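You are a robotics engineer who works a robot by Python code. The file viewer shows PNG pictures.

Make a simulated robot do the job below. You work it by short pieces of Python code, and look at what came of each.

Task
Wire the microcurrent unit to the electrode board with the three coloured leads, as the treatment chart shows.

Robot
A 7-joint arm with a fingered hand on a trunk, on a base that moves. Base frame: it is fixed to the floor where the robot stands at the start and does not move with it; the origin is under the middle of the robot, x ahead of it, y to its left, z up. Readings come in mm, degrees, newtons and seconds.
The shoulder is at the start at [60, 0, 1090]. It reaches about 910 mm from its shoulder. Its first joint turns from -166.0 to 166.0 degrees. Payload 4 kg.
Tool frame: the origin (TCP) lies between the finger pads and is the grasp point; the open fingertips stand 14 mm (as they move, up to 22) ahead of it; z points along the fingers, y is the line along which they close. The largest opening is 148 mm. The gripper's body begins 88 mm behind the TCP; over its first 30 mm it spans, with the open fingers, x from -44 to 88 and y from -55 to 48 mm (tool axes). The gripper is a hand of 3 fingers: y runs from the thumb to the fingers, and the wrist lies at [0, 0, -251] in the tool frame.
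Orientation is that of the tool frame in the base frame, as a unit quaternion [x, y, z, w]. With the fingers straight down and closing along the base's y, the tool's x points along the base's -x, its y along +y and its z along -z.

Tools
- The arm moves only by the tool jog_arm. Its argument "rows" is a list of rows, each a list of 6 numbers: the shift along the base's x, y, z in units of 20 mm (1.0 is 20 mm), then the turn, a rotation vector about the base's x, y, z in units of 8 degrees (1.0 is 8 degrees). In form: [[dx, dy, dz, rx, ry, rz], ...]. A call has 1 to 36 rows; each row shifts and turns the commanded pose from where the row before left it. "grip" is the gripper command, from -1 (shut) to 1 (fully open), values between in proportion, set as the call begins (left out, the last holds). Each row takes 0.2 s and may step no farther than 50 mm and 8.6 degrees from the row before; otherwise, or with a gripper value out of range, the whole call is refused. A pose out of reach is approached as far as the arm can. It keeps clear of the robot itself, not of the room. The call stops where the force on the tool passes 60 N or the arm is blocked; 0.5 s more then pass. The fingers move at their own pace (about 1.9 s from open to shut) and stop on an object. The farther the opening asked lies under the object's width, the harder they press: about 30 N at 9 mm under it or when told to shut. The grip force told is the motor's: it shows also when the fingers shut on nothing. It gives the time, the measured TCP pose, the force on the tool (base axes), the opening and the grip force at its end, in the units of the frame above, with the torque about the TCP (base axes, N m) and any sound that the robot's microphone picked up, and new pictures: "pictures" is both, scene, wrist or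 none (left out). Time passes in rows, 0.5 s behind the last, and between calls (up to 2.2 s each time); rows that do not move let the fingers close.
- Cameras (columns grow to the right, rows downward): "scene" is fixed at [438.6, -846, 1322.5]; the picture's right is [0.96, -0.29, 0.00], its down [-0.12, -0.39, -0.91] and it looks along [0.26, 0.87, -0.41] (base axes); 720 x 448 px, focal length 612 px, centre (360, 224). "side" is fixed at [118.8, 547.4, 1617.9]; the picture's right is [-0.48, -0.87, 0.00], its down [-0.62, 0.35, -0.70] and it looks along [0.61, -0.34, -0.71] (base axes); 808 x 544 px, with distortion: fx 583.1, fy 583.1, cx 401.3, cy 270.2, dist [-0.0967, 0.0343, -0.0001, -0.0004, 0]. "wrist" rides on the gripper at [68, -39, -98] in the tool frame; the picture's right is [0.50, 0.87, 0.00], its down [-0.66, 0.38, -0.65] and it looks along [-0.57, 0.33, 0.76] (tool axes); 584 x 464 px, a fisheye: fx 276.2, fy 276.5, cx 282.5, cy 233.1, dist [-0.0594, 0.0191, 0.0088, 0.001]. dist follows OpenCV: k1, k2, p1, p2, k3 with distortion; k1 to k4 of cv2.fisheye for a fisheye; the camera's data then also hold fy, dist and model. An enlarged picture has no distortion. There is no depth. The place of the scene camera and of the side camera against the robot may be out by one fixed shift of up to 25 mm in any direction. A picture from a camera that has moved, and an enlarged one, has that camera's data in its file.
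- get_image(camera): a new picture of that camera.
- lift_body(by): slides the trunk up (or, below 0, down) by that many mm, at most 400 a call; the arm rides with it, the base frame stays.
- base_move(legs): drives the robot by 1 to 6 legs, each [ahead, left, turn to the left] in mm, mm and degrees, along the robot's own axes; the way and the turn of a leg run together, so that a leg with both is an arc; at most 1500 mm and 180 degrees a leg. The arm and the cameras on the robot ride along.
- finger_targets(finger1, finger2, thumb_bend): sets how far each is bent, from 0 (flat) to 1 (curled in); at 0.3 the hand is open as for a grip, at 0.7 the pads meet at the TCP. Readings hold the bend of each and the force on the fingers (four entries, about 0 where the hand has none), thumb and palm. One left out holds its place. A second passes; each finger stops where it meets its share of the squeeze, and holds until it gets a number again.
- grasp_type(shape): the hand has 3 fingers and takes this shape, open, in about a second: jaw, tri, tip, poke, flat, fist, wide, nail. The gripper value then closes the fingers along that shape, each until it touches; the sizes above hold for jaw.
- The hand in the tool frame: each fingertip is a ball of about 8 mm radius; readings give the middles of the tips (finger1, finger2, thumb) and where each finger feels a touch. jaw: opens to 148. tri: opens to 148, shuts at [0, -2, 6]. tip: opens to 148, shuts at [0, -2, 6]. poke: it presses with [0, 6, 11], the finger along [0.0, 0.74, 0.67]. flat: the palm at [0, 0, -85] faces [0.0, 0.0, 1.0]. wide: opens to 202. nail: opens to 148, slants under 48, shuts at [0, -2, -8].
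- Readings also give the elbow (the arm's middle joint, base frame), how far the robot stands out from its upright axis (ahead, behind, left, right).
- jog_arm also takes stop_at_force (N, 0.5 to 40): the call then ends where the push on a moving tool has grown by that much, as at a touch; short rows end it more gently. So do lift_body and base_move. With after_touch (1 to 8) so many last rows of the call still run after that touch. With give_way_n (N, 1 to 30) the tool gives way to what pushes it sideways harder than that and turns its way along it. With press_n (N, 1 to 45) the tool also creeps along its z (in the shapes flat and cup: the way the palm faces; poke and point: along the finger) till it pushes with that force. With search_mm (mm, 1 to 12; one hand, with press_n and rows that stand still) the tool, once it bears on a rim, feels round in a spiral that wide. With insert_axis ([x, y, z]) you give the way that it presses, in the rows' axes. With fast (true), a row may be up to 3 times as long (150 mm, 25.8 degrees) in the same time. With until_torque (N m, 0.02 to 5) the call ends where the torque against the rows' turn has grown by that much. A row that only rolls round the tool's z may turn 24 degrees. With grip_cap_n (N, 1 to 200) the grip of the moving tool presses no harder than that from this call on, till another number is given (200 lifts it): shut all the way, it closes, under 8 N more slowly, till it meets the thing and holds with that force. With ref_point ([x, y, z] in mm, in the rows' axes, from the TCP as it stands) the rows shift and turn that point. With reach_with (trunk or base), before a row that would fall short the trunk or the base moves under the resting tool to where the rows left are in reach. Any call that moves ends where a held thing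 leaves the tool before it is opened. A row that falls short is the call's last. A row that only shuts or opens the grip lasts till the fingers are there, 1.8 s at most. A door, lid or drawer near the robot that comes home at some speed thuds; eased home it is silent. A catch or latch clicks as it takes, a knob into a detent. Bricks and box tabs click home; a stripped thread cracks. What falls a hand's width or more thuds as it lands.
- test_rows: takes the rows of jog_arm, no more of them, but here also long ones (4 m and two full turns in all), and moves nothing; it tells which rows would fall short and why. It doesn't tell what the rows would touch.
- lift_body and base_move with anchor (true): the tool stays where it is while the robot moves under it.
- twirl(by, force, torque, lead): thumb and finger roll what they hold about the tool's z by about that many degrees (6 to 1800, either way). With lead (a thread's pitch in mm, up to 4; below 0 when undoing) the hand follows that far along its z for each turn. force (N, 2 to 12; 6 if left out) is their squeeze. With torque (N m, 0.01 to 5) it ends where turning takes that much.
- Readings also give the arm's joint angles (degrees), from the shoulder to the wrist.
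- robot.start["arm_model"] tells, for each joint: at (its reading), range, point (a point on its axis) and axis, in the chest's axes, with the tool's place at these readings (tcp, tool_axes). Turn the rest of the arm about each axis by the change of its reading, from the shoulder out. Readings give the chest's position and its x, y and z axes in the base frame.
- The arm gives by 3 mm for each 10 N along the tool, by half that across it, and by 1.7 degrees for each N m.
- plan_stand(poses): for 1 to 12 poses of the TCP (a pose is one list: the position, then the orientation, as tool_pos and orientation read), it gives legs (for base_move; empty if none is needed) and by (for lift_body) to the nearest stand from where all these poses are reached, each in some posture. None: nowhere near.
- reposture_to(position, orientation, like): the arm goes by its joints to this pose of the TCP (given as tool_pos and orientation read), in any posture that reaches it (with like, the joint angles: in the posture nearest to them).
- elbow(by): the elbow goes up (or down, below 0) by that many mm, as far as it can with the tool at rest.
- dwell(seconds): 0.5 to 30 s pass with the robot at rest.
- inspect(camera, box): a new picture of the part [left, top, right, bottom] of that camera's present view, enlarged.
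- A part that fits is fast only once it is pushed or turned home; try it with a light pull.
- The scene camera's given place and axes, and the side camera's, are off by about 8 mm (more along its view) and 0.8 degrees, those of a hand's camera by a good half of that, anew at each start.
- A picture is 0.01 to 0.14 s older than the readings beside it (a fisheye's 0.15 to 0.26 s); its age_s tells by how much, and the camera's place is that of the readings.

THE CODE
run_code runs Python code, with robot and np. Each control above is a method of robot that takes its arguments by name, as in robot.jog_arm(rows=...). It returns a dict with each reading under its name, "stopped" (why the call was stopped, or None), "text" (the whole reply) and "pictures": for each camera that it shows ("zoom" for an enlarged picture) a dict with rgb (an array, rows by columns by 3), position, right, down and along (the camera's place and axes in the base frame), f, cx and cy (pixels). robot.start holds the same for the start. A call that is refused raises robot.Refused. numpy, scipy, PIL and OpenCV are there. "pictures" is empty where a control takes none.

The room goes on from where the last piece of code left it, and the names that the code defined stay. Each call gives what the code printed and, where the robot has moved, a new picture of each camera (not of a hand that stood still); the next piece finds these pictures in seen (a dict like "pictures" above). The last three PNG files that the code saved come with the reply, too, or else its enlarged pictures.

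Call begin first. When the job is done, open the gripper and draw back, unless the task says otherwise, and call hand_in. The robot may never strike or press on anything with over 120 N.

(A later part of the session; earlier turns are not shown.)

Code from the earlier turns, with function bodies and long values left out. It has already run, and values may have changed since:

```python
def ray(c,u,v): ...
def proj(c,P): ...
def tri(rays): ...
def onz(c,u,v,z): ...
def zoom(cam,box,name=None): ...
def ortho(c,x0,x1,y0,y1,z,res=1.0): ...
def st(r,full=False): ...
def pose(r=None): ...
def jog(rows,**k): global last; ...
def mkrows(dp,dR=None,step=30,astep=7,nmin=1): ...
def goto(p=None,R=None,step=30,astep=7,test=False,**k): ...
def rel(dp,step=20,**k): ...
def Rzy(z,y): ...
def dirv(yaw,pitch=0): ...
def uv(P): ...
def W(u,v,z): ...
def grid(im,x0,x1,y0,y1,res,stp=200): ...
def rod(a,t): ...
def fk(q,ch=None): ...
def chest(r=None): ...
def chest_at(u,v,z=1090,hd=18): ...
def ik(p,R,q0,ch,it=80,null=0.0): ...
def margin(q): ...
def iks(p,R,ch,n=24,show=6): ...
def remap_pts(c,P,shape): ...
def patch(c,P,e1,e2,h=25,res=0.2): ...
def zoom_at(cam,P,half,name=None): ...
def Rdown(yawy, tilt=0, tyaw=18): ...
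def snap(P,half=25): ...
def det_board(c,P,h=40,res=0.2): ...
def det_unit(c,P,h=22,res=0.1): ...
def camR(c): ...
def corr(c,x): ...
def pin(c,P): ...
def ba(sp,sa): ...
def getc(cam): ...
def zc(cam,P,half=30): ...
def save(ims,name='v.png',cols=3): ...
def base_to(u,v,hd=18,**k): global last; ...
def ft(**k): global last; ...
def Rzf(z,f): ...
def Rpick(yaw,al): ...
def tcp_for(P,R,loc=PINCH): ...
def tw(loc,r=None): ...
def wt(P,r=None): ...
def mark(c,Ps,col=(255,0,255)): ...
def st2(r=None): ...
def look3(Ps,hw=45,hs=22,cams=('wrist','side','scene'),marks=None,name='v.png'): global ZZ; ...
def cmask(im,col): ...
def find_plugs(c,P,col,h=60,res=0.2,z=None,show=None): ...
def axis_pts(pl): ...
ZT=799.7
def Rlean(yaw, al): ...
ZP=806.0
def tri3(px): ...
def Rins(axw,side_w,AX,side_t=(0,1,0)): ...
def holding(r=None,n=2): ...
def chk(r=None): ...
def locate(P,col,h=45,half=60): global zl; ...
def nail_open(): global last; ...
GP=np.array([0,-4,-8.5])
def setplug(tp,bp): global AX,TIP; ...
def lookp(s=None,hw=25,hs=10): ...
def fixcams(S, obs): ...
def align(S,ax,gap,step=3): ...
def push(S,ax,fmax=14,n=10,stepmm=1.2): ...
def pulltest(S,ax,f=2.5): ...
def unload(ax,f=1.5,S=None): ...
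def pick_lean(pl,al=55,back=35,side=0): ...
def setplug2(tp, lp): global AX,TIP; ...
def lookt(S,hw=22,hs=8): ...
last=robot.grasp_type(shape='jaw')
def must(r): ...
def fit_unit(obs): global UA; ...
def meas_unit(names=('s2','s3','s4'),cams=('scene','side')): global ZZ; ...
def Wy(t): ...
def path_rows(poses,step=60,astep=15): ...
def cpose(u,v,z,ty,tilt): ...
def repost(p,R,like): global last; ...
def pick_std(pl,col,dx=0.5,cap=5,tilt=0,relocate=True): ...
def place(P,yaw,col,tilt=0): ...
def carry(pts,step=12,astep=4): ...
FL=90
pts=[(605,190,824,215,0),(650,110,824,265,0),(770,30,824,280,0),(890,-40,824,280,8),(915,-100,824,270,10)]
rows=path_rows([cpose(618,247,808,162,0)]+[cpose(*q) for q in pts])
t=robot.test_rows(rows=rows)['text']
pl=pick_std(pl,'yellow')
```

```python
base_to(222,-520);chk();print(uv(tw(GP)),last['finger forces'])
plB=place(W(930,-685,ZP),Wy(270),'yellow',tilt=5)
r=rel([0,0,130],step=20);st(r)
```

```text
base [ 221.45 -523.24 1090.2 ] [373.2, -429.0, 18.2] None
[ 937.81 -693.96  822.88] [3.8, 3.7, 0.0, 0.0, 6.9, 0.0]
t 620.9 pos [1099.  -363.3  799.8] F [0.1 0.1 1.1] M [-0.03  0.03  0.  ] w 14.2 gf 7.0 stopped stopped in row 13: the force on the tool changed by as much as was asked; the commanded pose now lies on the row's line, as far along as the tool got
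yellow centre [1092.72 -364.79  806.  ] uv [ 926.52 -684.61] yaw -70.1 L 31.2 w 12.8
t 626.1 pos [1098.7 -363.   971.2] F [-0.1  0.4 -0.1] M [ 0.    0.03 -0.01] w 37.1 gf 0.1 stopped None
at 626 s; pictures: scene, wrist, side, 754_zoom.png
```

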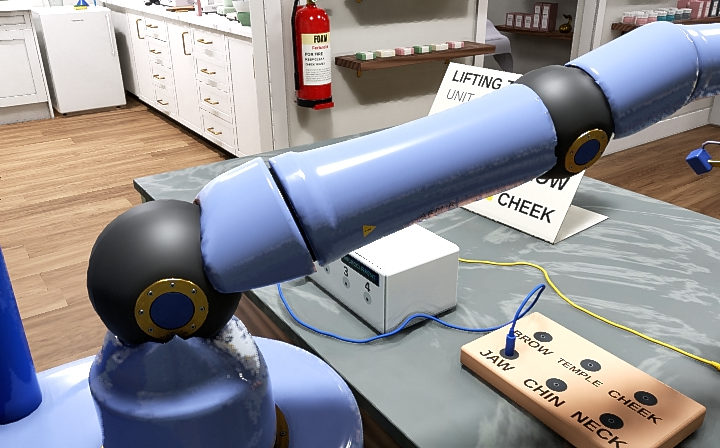

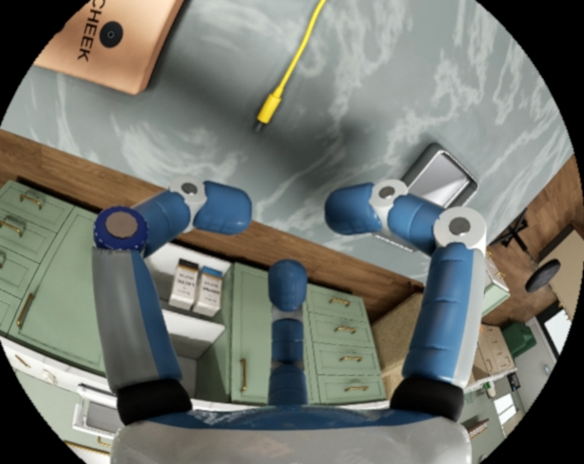

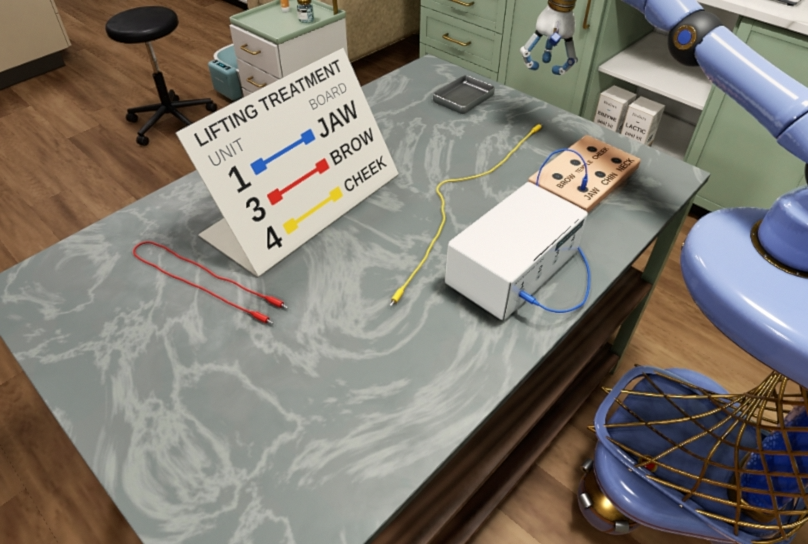

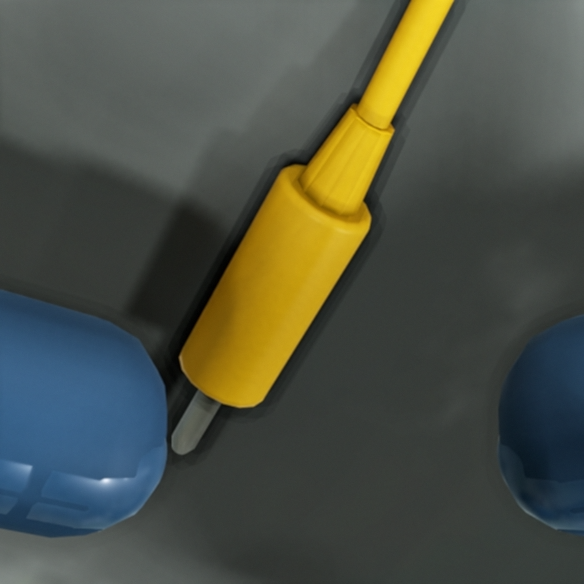

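```python
r=goto(W(860,-560,1010),step=30);st(r)
base_to(200,-60)
zs=zc('side',W(800,-10,ZP),90);q=find_plugs(zs,W(800,-10,ZP),'yellow',h=90);pl=q[0]
R=Rdown(pl['yaw']+FL)
p0,R0=pose();print(last['joint angles'])
rows=path_rows([(p0,Rdown(Wy(195)+FL)),(pl['c']+[0,0,100],R),(pl['c'],R)]);print(robot.test_rows(rows=rows)['text'])
```

```text
t 627.5 pos [ 993.5 -267.  1010.2] F [ 0.  -0.2 -0.2] M [-0.01 -0.02  0.  ] w 37.1 gf 0.0 stopped None
base [ 201.25  -49.2  1088.5 ] [209.3, 14.8, 18.1] None
yellow centre [763.48 220.02 806.  ] uv [794.11 -26.68] yaw 124.5 L 29.2 w 13.2
[15.4, 40.5, 19.4, 69.0, -13.7, 67.7, 4.5]
every row is in reach
fingertips at the last pose, as now bent (base frame): [[767.0, 194.0, 814.0], [741.0, 232.0, 814.0], [787.0, 235.0, 814.0]]
at 631 s; pictures: scene, wrist, side, 759_zoom.png
```

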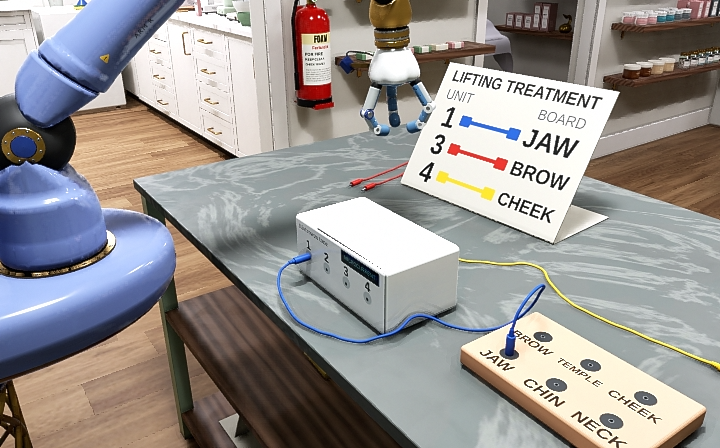

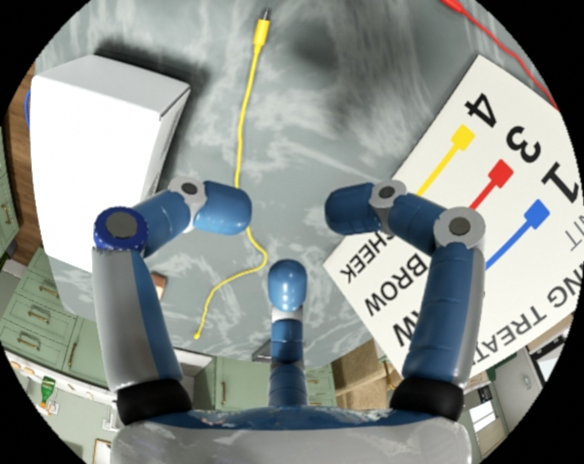

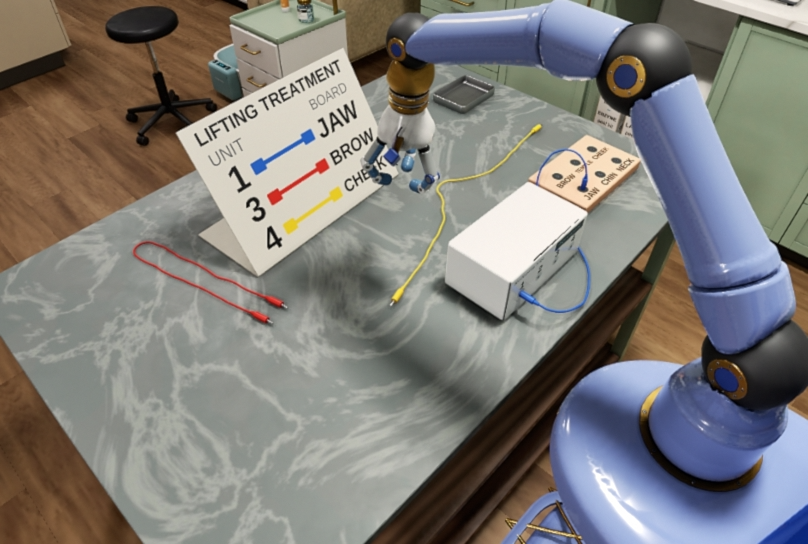

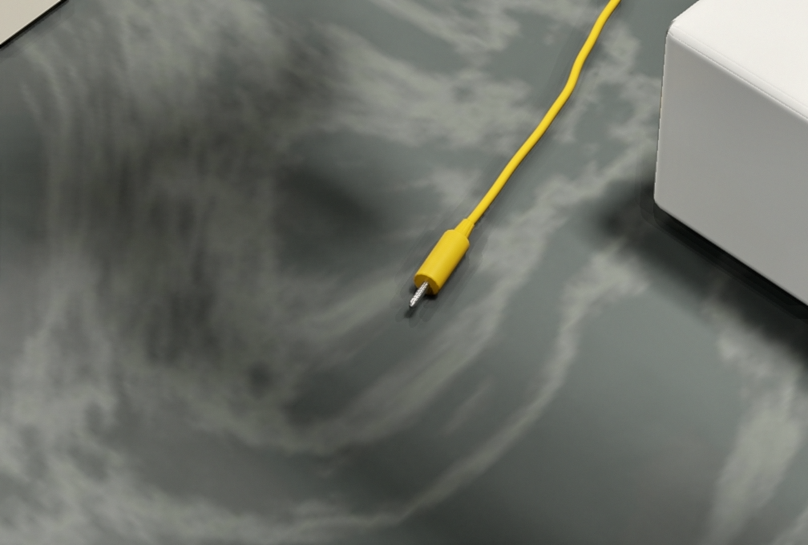

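```python
r=goto(pl['c']+[20,10,190],Rdown(Wy(195)+FL),step=30);must(r)
r=goto(pl['c']+[0,0,110],Rdown(pl['yaw']+FL),step=30);must(r);print(r['joint angles'])
pl=pick_std(pl,'yellow')
r=jog([[0]*6]*3,grip=-1,grip_cap_n=7);chk()
carry([(880,10,826,100,0),(890,10,830,150,0),(860,-20,834,215,0),(850,-100,836,265,0),(850,-200,836,270,0)])
```

```text
[-12.6, 41.2, -15.1, 84.5, 12.0, 55.9, 157.5]
yellow centre [762.37 219.59 806.  ] uv [792.92 -26.74] yaw 124.5 L 31.4 w 12.8
t 641.9 pos [757.4 215.7 800. ] F [-1.4 -0.2 -0.4] M [-0.01  0.   -0.02] w 37.3 gf 0.1 stopped stopped in row 9: the force on the tool changed by as much as was asked; the commanded pose now lies on the row's line, as far along as the tool got
t 644.8 pos [756.7 213.4 811.2] F [0.9 1.  0.4] M [-0.01 -0.04  0.02] w 14.9 gf 5.1 stopped None
  bend [0.73, 0.73, 0.58] ff [2.0, 1.9, 0.1, 0.0, 3.8, 0.0] tips [[9.1, 7.1, -10.3], [-10.0, 6.6, -9.7], [0.6, -17.1, -9.1]] touch [[9.8, 1.4, -8.9], [-9.1, 0.9, -7.8], [0.3, -11.7, -7.7]]
[882.  11. 826.] [-12.9, 65.9, -16.2, 55.0, 17.0, 61.2, 167.2] [3.9, 3.1, 0.0, 0.0, 6.6, 0.0] None
[889.  11. 830.] [-8.5, 67.1, -7.6, 50.2, 7.9, 63.2, 121.9] [4.2, 3.0, 0.0, 0.1, 6.6, 0.0] None
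[861. -20. 834.] [0.7, 60.7, 6.2, 62.8, -6.1, 56.7, 60.4] [4.1, 3.1, 0.1, 0.1, 6.7, 0.0] None
[ 849. -102.  835.] [13.3, 59.8, 15.7, 66.1, -16.4, 55.8, 9.2] [4.2, 3.2, 0.0, 0.0, 6.7, 0.1] None
[ 852. -199.  834.] [21.7, 63.8, 16.4, 57.9, -17.0, 60.6, -6.0] [4.1, 3.3, 0.1, 0.0, 6.8, 0.0] None
at 660 s; pictures: scene, wrist, side, 767_zoom.png
```

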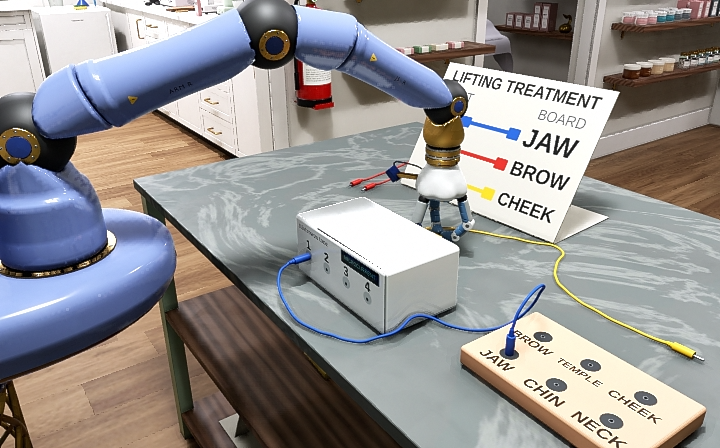

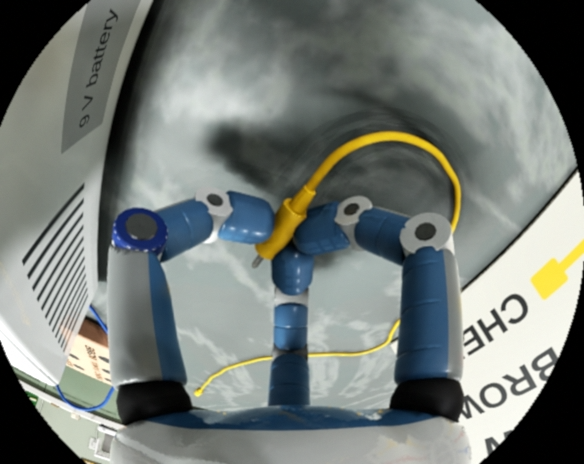

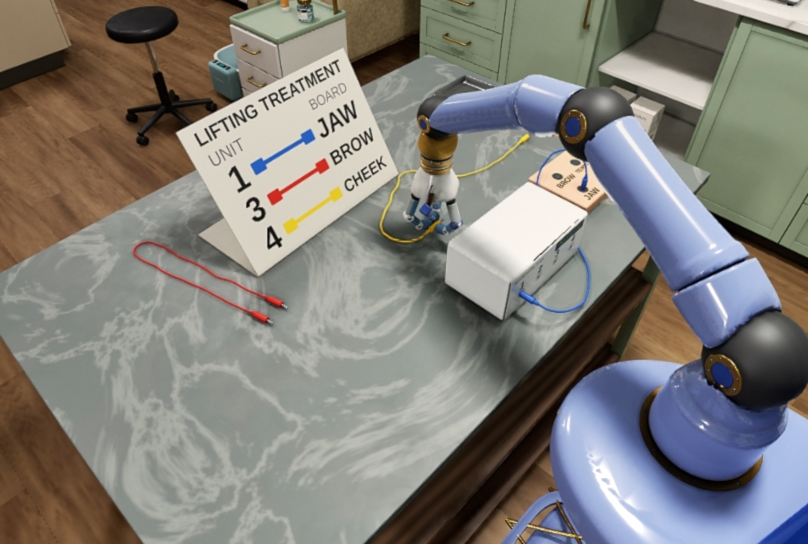

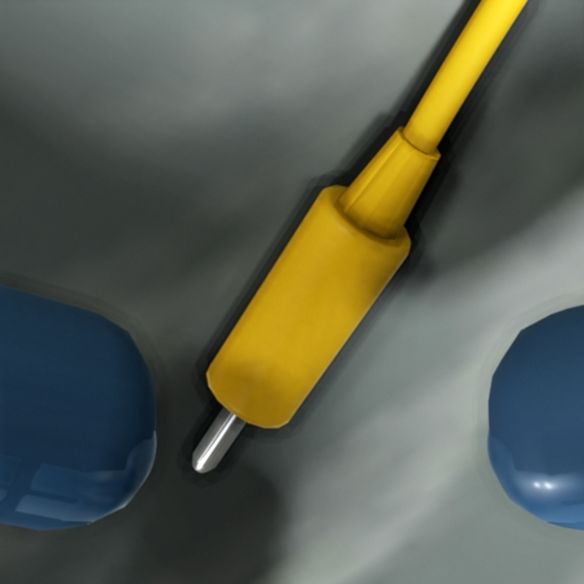

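```python
carry([(860,-210,842,270,0)])
base_to(222,-510);chk();print(uv(tw(GP)),last['finger forces'])
carry([(865,-755,835,270,0)])
```

```text
[ 860. -209.  843.] [21.8, 65.3, 16.5, 53.1, -16.8, 63.7, -7.3] [4.1, 3.3, 0.1, 0.0, 6.6, 0.0] None
base [ 222.56 -511.4  1088.9 ] [370.1, -419.2, 18.0] None
[ 881.79 -669.6   841.82] [4.2, 3.3, 0.1, 0.0, 6.7, 0.0]
[ 865. -752.  836.] [28.9, 68.0, 15.9, 48.6, -16.5, 64.7, -15.8] [4.2, 3.4, 0.0, 0.0, 6.7, 0.1] None
at 666 s; pictures: scene, wrist, side
```

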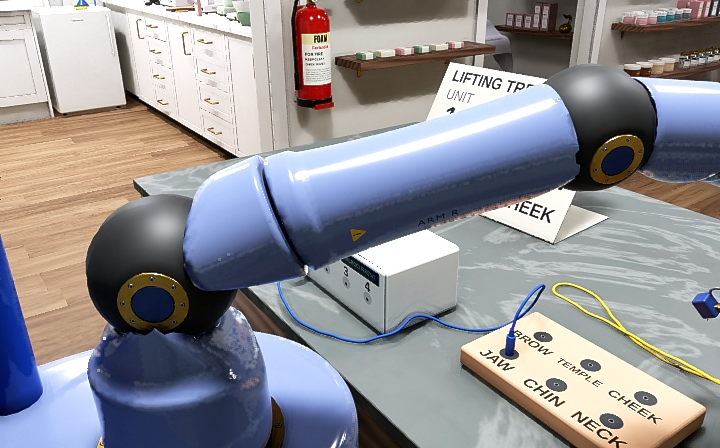

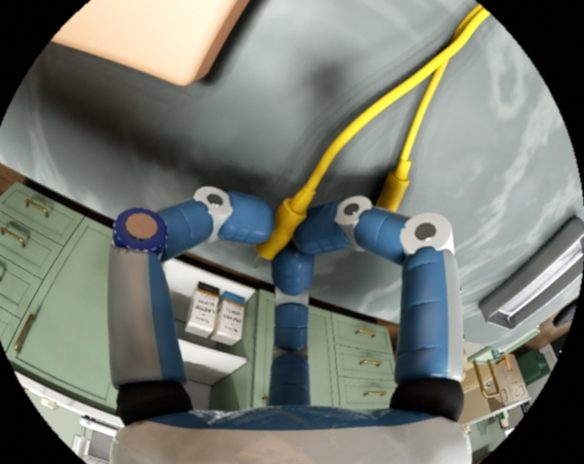

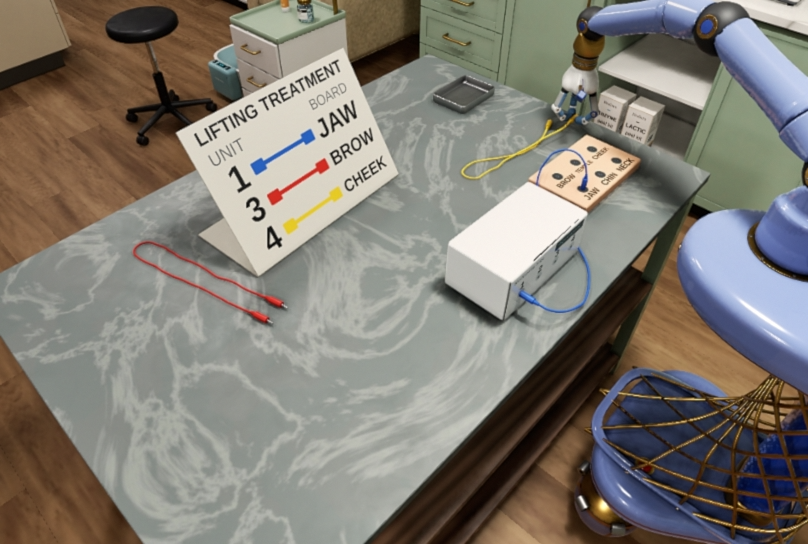

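```python
plA=place(W(852,-762,ZP),Wy(265),'yellow')
r=rel([0,0,110],step=20);st(r)
robot.dwell(seconds=0.5)
zl=zc('wrist',W(890,-740,ZP),90);q=find_plugs(zl,W(890,-740,ZP),'yellow',h=90)
```

```text
t 670.2 pos [1050.1 -462.8  800. ] F [ 0.9 -0.3  1.1] M [ 0.01 -0.01 -0.01] w 11.6 gf 6.9 stopped stopped in row 13: the force on the tool changed by as much as was asked; the commanded pose now lies on the row's line, as far along as the tool got
yellow centre [1046.31 -461.97  806.  ] uv [ 852.35 -762.69] yaw -74.0 L 31.6 w 12.6
t 675.5 pos [1050.4 -460.6  949.6] F [ 0.3 -0.1  0.3] M [-0.02 -0.03 -0.02] w 36.7 gf 0.1 stopped None
yellow centre [1046.08 -460.99  806.  ] uv [ 852.42 -761.68] yaw -74.3 L 30.0 w 12.6
yellow centre [1102.64 -425.37  806.  ] uv [ 917.23 -745.29] yaw -53.7 L 30.0 w 13.1
at 676 s; pictures: scene, wrist, side, 789_zoom.png, 793_zoom.png
```

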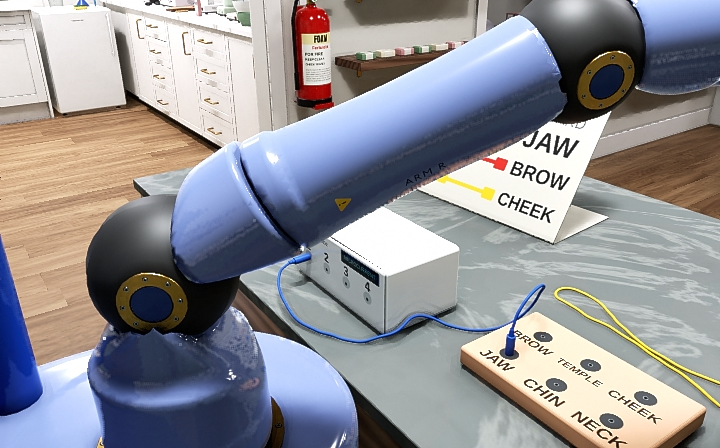

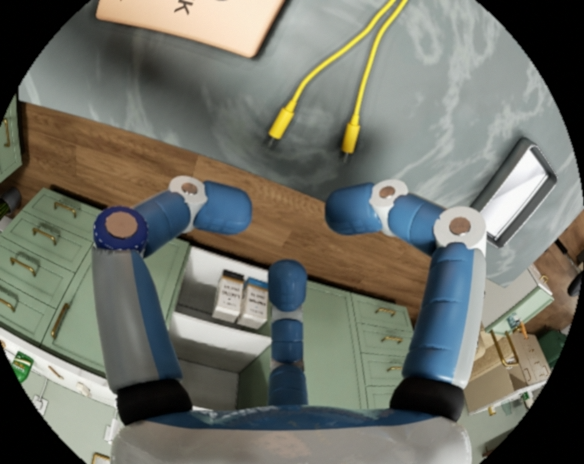

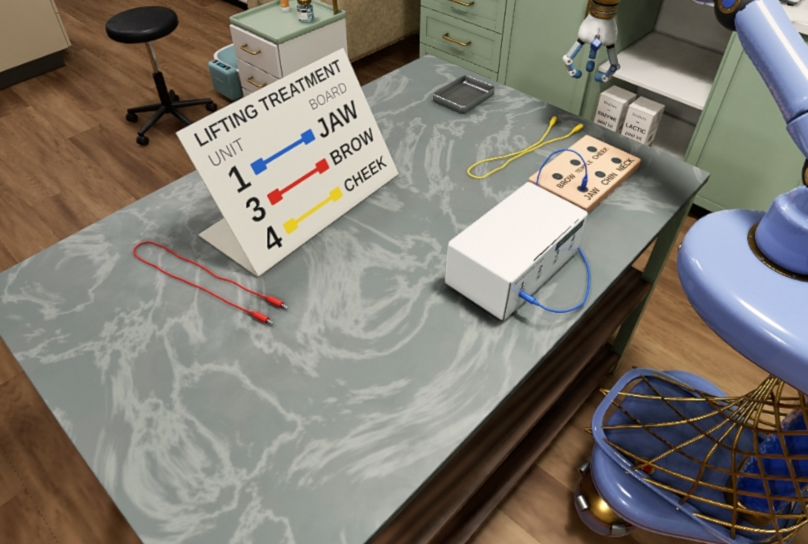

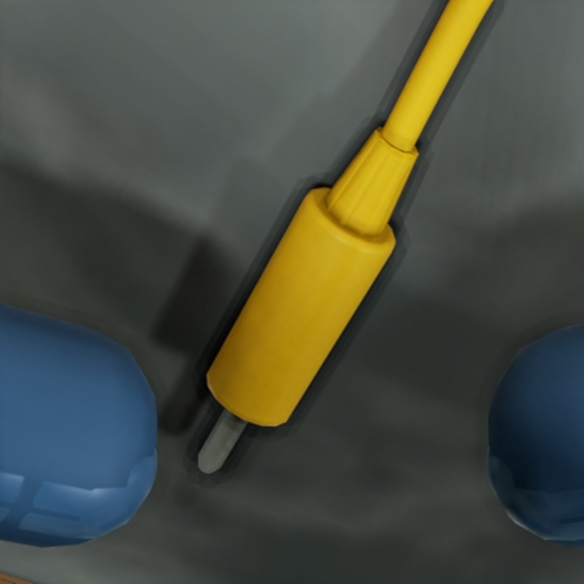

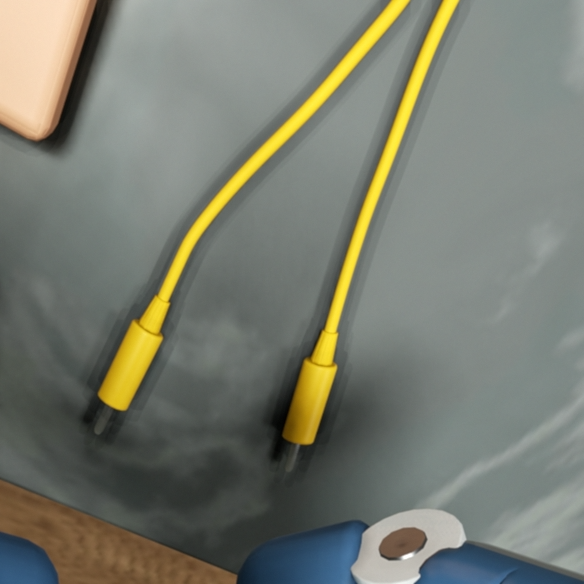

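```python
r=goto(W(830,-600,1010),step=30);must(r)
FL=-90
r=goto(W(800,-520,1010),Rdown(Wy(192)+FL) if False else None,step=30);must(r)
base_to(222,130)
# turn counter-clockwise to the new hand yaw
p0,R0=pose();y=R0.apply([0,1,0]);print(np.degrees(np.arctan2(y[1],y[0])),last['joint angles'])
PL=W(942,180,ZP)
R=Rdown(210+FL)
print(robot.test_rows(rows=path_rows([(PL+[0,0,90],R),(PL,R)]))['text'])
r=goto(PL+[0,0,90]-30*dirv(18),R,step=25);must(r);print(r['joint angles'])
robot.dwell(seconds=0.5)
zl=zc('wrist',PL,70);q=find_plugs(zl,PL,'red',h=80)
```

```text
base [ 220.91  126.84 1088.8 ] [165.8, 192.7, 18.6] None
13.074131791179049 [14.3, 32.5, 19.7, 82.2, -11.2, 67.2, 12.1]
every row is in reach
fingertips at the last pose, as now bent (base frame): [[814.0, 462.0, 815.0], [854.0, 485.0, 815.0], [854.0, 439.0, 815.0]]
[8.0, 65.9, 34.5, 45.8, -32.6, 75.5, -85.1]
red centre [858.68 422.96 806.  ] uv [947.35 136.91] yaw -148.2 L 29.6 w 12.3
red centre [836.53 458.83 806.  ] uv [937.38 177.87] yaw -148.7 L 29.8 w 12.5
at 687 s; pictures: scene, wrist, side, 802_zoom.png
```

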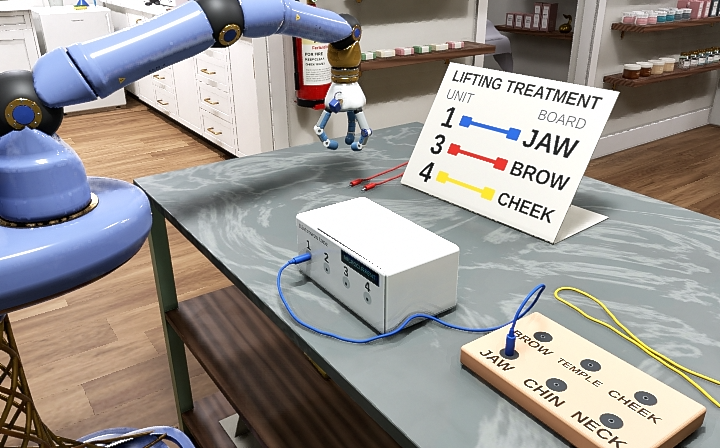

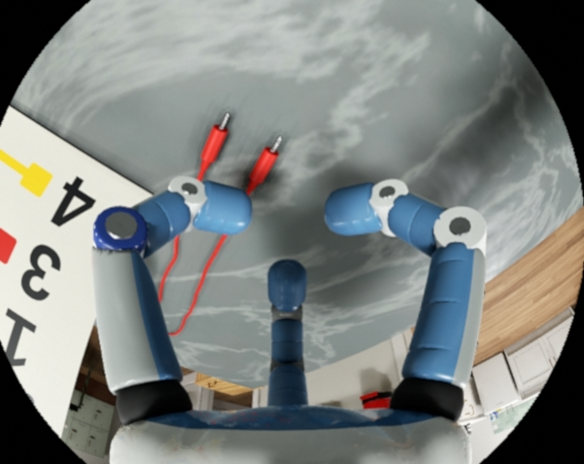

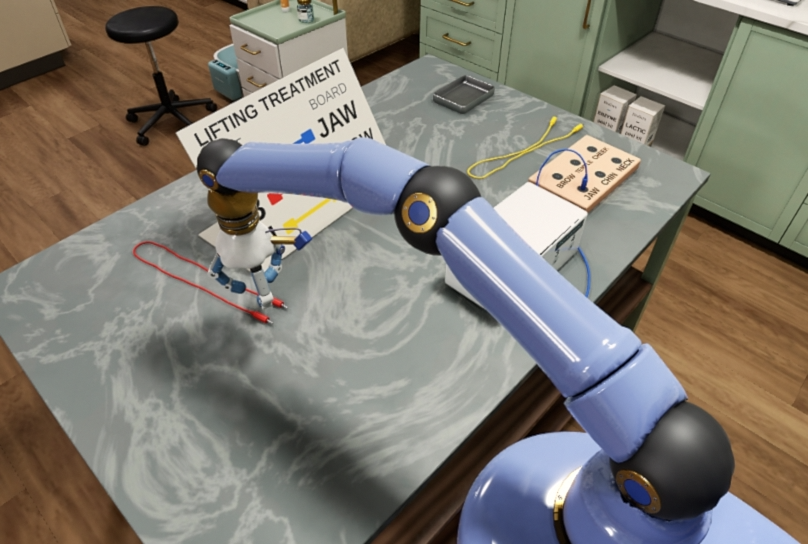

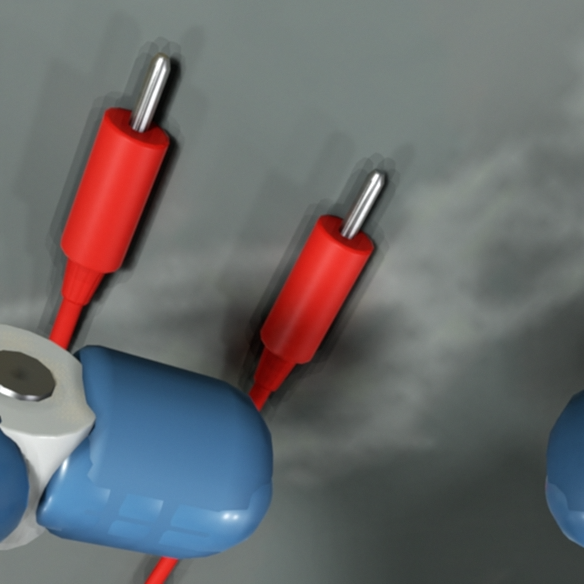

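```python
pl=q[1]
jog([[0]*6]*2,grip=-0.6)
pl=pick_std(pl,'red')
r=jog([[0]*6]*3,grip=-1,grip_cap_n=7);chk()
carry([(860,180,822,180,0),(720,230,822,160,0),(610,300,822,145,0)])
```

```text
red centre [835.53 456.55 806.  ] uv [935.72 176.01] yaw -148.9 L 27.2 w 12.4
t 693.2 pos [835.  461.6 806.3] F [0.2 0.4 1.4] M [-0.09 -0.06  0.02] w 29.5 gf 0.0 stopped stopped in row 6: the force on the tool changed by as much as was asked; the commanded pose now lies on the row's line, as far along as the tool got
t 696.9 pos [834.8 461.2 813.8] F [-0.1 -0.2  0.3] M [ 0.01 -0.01  0.02] w 12.2 gf 3.6 stopped None
  bend [0.73, 0.73, 0.59] ff [2.6, 2.0, 0.1, 0.0, 4.2, 0.1] tips [[10.3, 6.3, -8.6], [-10.7, 5.7, -9.6], [0.3, -16.2, -8.5]] touch [[7.3, 1.6, -1.2], [-9.2, -0.3, -1.3], [3.8, -10.6, -1.2]]
[862. 179. 824.] [10.9, 61.5, 29.3, 70.4, -31.4, 55.8, -66.8] [4.0, 2.5, 0.0, 0.0, 6.4, 0.0] None
[718. 230. 822.] [4.9, 43.5, 23.2, 107.1, -27.5, 35.1, -34.2] [4.0, 2.4, 0.1, 0.1, 6.3, 0.1] None
[609. 300. 823.] [-12.6, 34.9, 17.5, 123.9, -25.1, 24.6, -4.9] [4.2, 1.7, 0.0, 0.0, 5.9, 0.1] None
at 705 s; pictures: scene, wrist, side, 808_zoom.png
```

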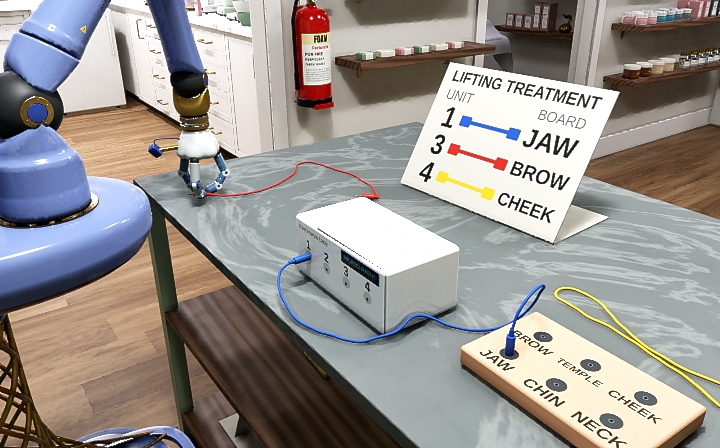

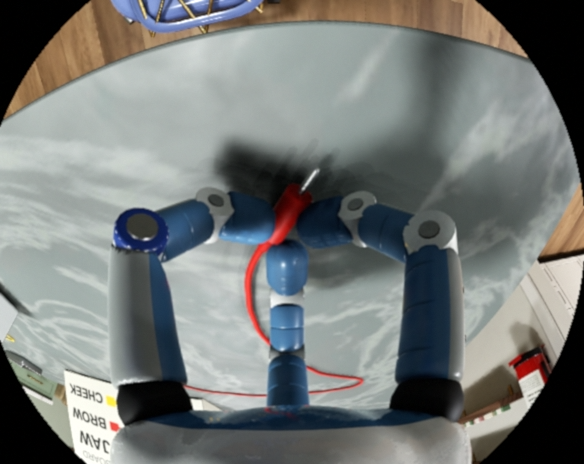

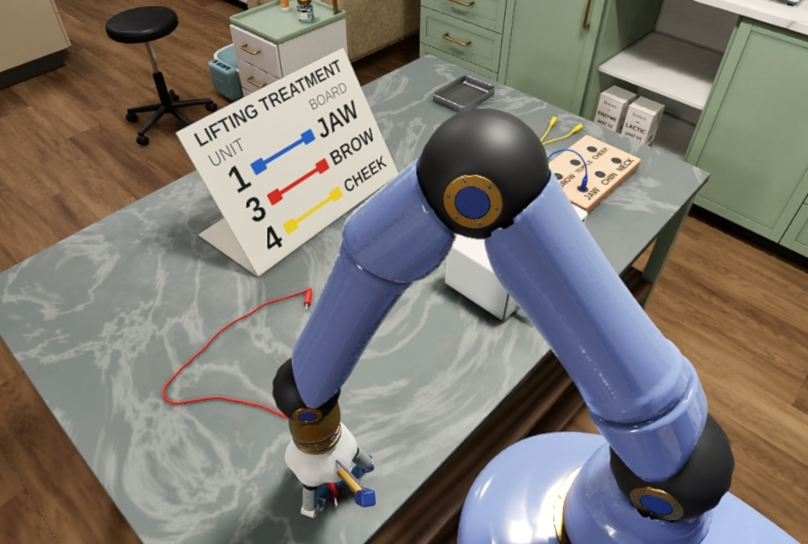

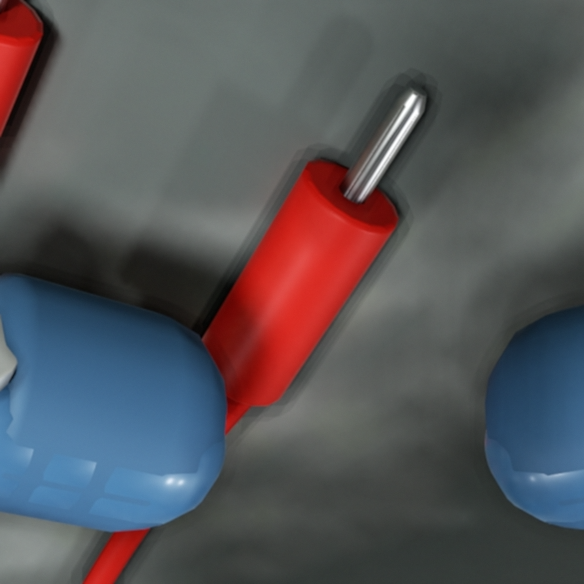

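```python
plL=place(W(612,298,ZP),Wy(147),'red')
r=rel([0,0,110],step=20);st(r)
zs=zc('side',W(890,90,ZP),90);q=find_plugs(zs,W(890,90,ZP),'red',h=90)
```

```text
t 710.2 pos [492.5 477.4 804.9] F [0.3 0.1 2. ] M [-0.01 -0.02  0.02] w 12.2 gf 5.3 stopped stopped in row 8: the force on the tool changed by as much as was asked; the commanded pose now lies on the row's line, as far along as the tool got
red centre [486.28 474.23 806.  ] uv [609.03 300.75] yaw 172.6 L 30.0 w 12.3
t 715.4 pos [494.7 475.4 954.4] F [ 0.   0.3 -0.3] M [-0.02  0.04 -0.04] w 36.8 gf 0.1 stopped None
at 715 s; pictures: scene, wrist, side, 824_zoom.png, 826_zoom.png
```

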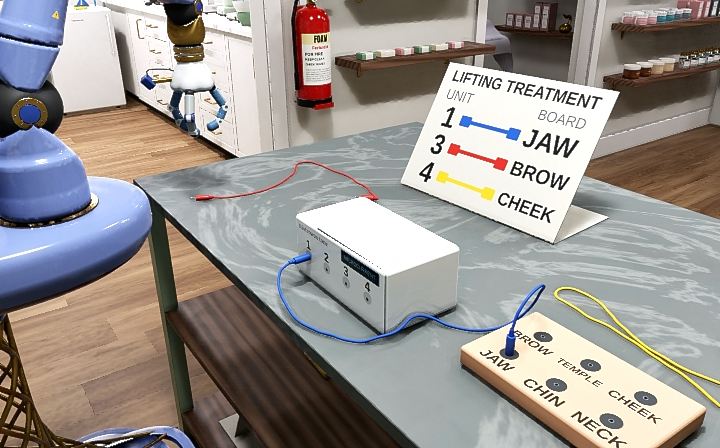

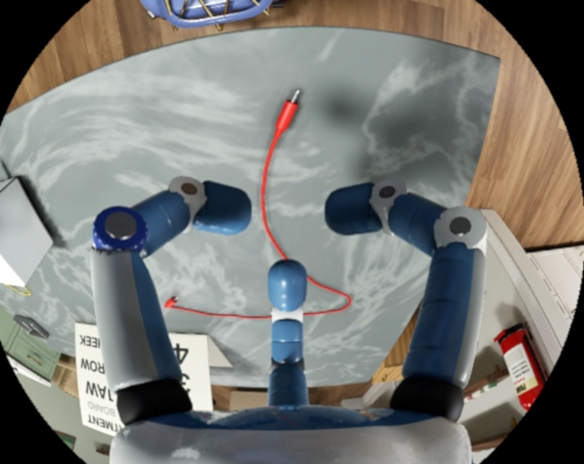

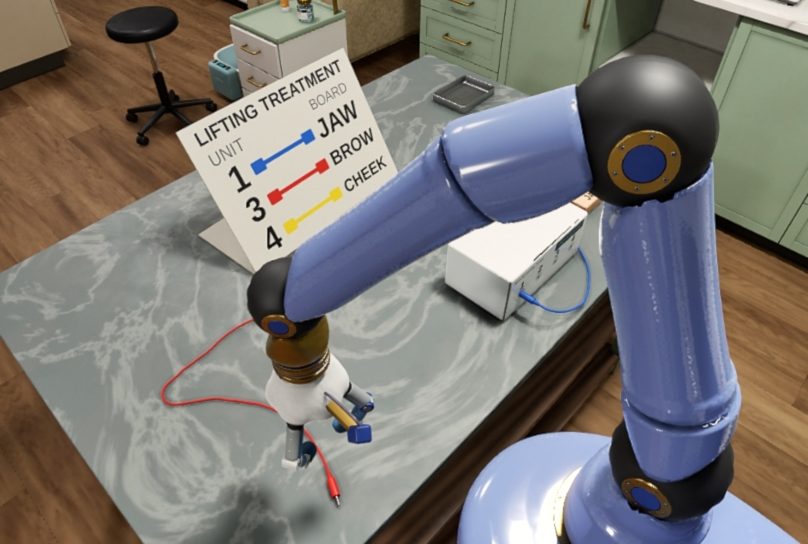

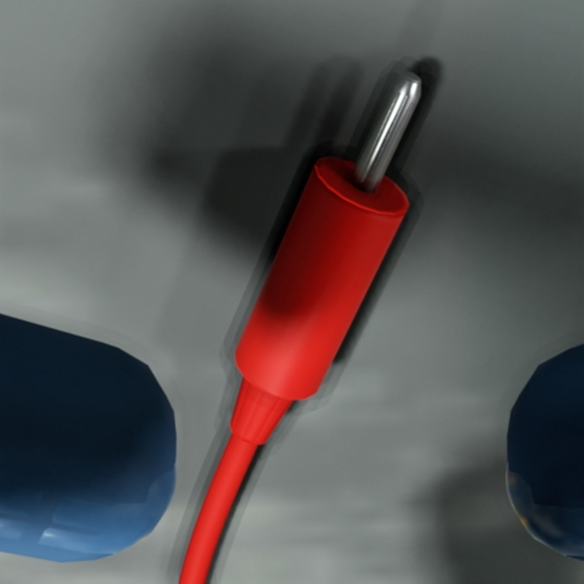

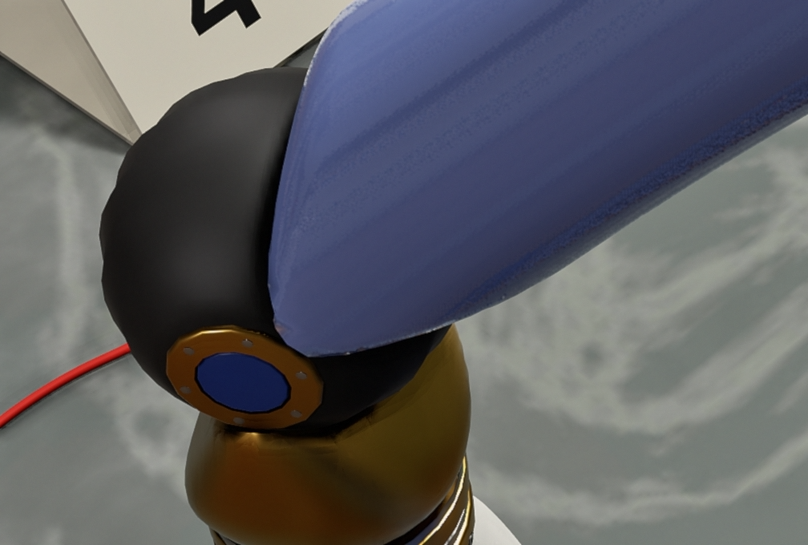

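```python
FL=90
r=goto(W(780,150,950),Rdown(Wy(235)+FL),step=25);must(r);print(r['joint angles'])
r=goto(W(860,100,900),Rdown(Wy(150)+FL),step=25);must(r);print(r['joint angles'])
robot.dwell(seconds=0.5)
zl=zc('wrist',W(890,90,ZP),80);q=find_plugs(zl,W(890,90,ZP),'red',h=90)
```

```text
[0.1, 32.3, 3.5, 92.6, -2.3, 55.5, 39.2]
[-6.2, 50.4, -16.2, 70.2, 14.1, 61.2, 109.4]
red centre [836.96 357.03 806.  ] uv [906.33  80.91] yaw 148.6 L 35.6 w 12.2
at 722 s; pictures: scene, wrist, side, 832_zoom.png
```

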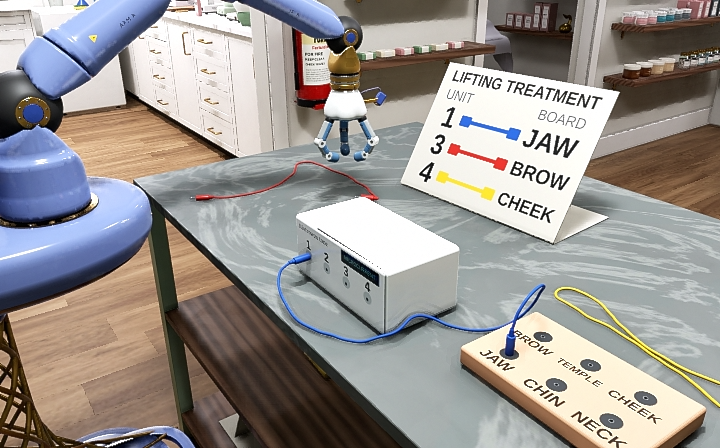

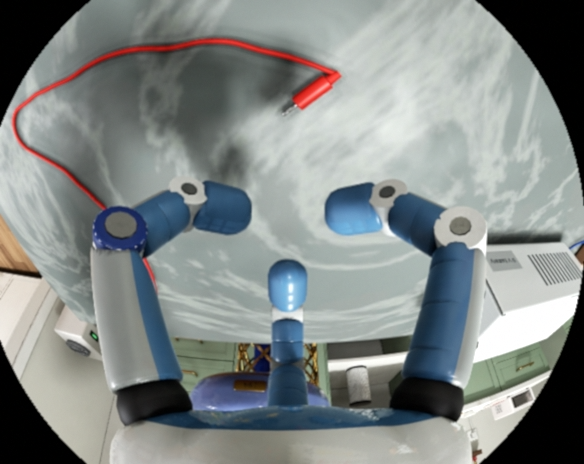

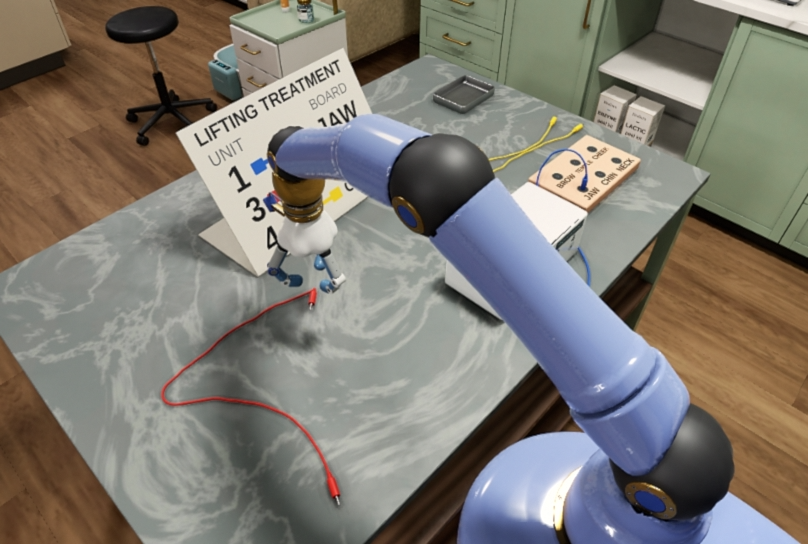

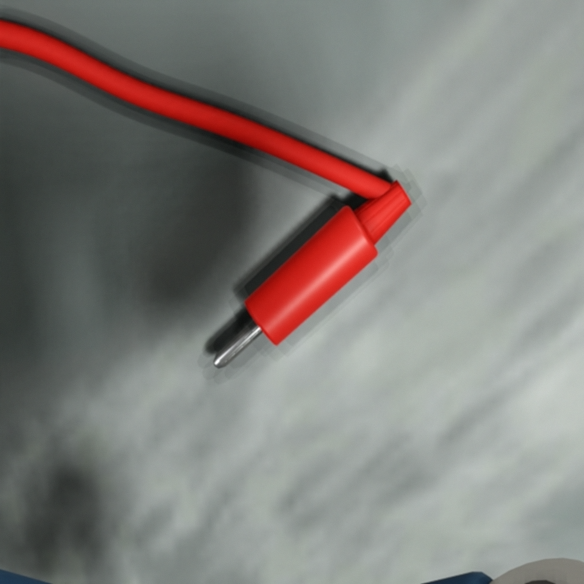

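```python
r=rel([0,0,50],step=25);must(r)
base_to(200,60)
pl=plL
r=goto(pl['c']+[0,0,100],Rdown(pl['yaw']+FL),step=30);must(r);print(r['joint angles'])
pl=locate(pl['c'],'red',h=50)
pl=pick_std(pl,'red')
r=jog([[0]*6]*3,grip=-1,grip_cap_n=7);chk()
carry([(590,250,824,195,0),(610,160,824,245,0),(690,70,824,280,0),(800,-10,826,290,0),(845,-100,830,275,0)])
```

```text
base [ 199.96   62.36 1089.9 ] [169.9, 121.6, 18.2] None
[-46.2, 27.2, -14.4, 112.0, 9.6, 41.8, 141.9]
red centre [485.09 470.92 806.  ] uv [606.88 297.97] yaw 172.4 L 30.4 w 12.5
red centre [485.35 471.77 806.  ] uv [607.38 298.7 ] yaw 172.5 L 31.6 w 12.6
t 733.1 pos [485.8 465.5 800.3] F [ 0.3 -0.1  0.9] M [-0.02  0.02  0.02] w 37.3 gf 0.0 stopped stopped in row 12: the force on the tool changed by as much as was asked; the commanded pose now lies on the row's line, as far along as the tool got
t 736.0 pos [485.1 465.4 809.2] F [0.2 0.7 0.7] M [ 0.04 -0.02 -0.01] w 15.9 gf 5.5 stopped None
  bend [0.73, 0.73, 0.58] ff [2.1, 2.2, 0.1, 0.1, 4.3, 0.0] tips [[10.7, 6.7, -9.2], [-11.3, 5.9, -8.6], [0.3, -16.8, -8.4]] touch [[10.9, -0.6, -8.2], [-10.3, 1.1, -8.0], [0.7, -10.8, -6.8]]
[589. 249. 825.] [-30.2, 33.5, -1.5, 123.4, 2.0, 22.6, 102.8] [3.7, 3.7, 0.0, 0.1, 6.5, 0.0] None
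[612. 162. 822.] [-6.4, 33.6, 10.3, 125.1, -15.7, 22.5, 54.7] [3.8, 3.7, 0.1, 0.0, 6.7, 0.0] None
[691.  68. 823.] [17.0, 41.4, 22.2, 110.8, -27.7, 33.0, 14.0] [3.8, 3.7, 0.0, 0.0, 6.7, 0.1] None
[798.  -9. 830.] [24.0, 54.9, 25.9, 81.7, -27.6, 49.9, -9.3] [3.8, 3.7, 0.1, 0.0, 6.7, 0.0] None
[ 847. -100.  829.] [26.3, 64.8, 22.5, 58.7, -23.4, 60.4, -9.0] [3.8, 3.7, 0.0, 0.1, 6.7, 0.1] None
at 750 s; pictures: scene, wrist, side, 839_zoom.png, 843_zoom.png
```

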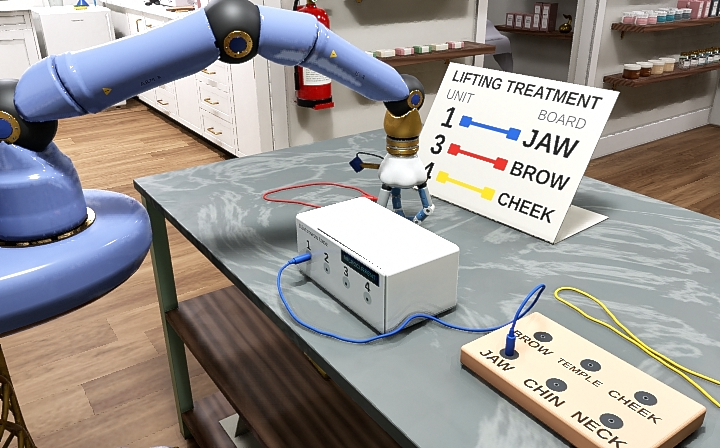

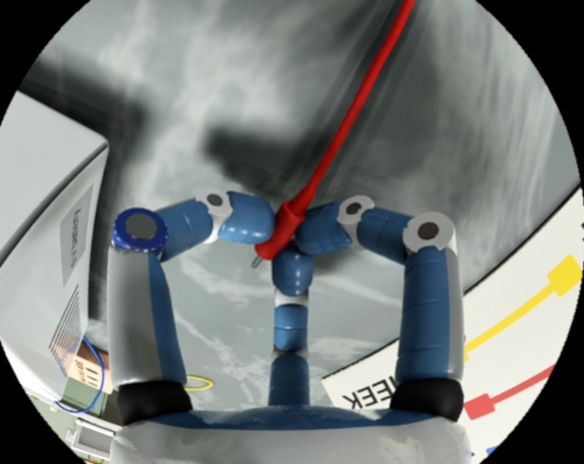

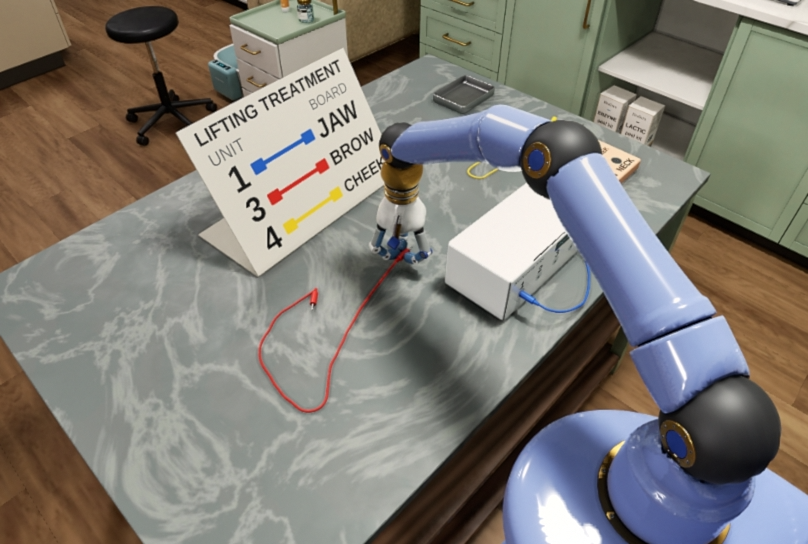

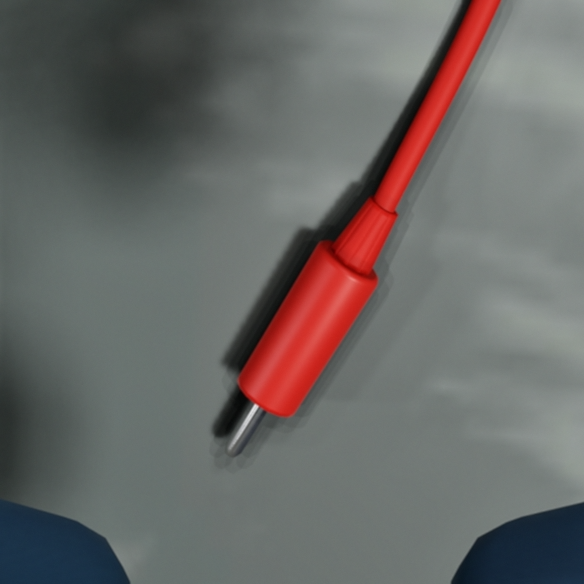

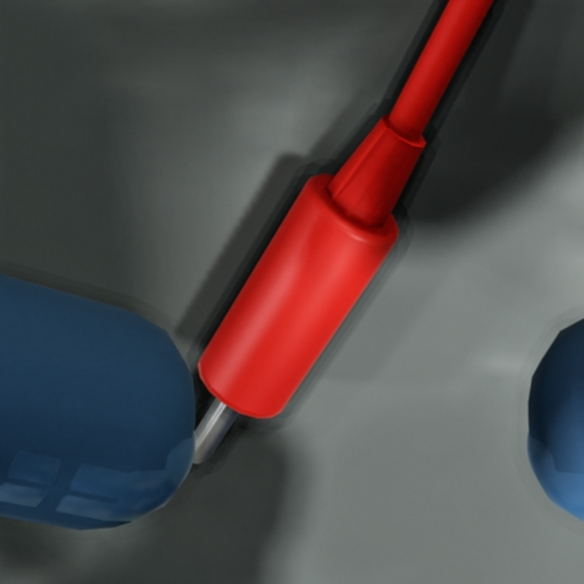

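```python
carry([(855,-110,842,270,0)])
base_to(220,-380);chk();print(uv(tw(GP)),last['finger forces'])
carry([(868,-640,842,270,0)])
```

```text
[ 854. -112.  843.] [26.0, 65.7, 21.8, 53.7, -22.1, 63.9, -6.5] [3.8, 3.8, 0.0, 0.1, 6.7, 0.0] None
base [ 215.17 -379.78 1088.9 ] [323.3, -294.2, 17.6] None
[ 866.54 -562.22  843.39] [4.0, 4.5, 0.0, 0.1, 7.4, 0.0]
[ 868. -641.  841.] [29.3, 73.9, 21.2, 36.3, -21.7, 72.2, -16.7] [4.0, 4.6, 0.1, 0.0, 7.2, 0.0] None
at 756 s; pictures: scene, wrist, side
```

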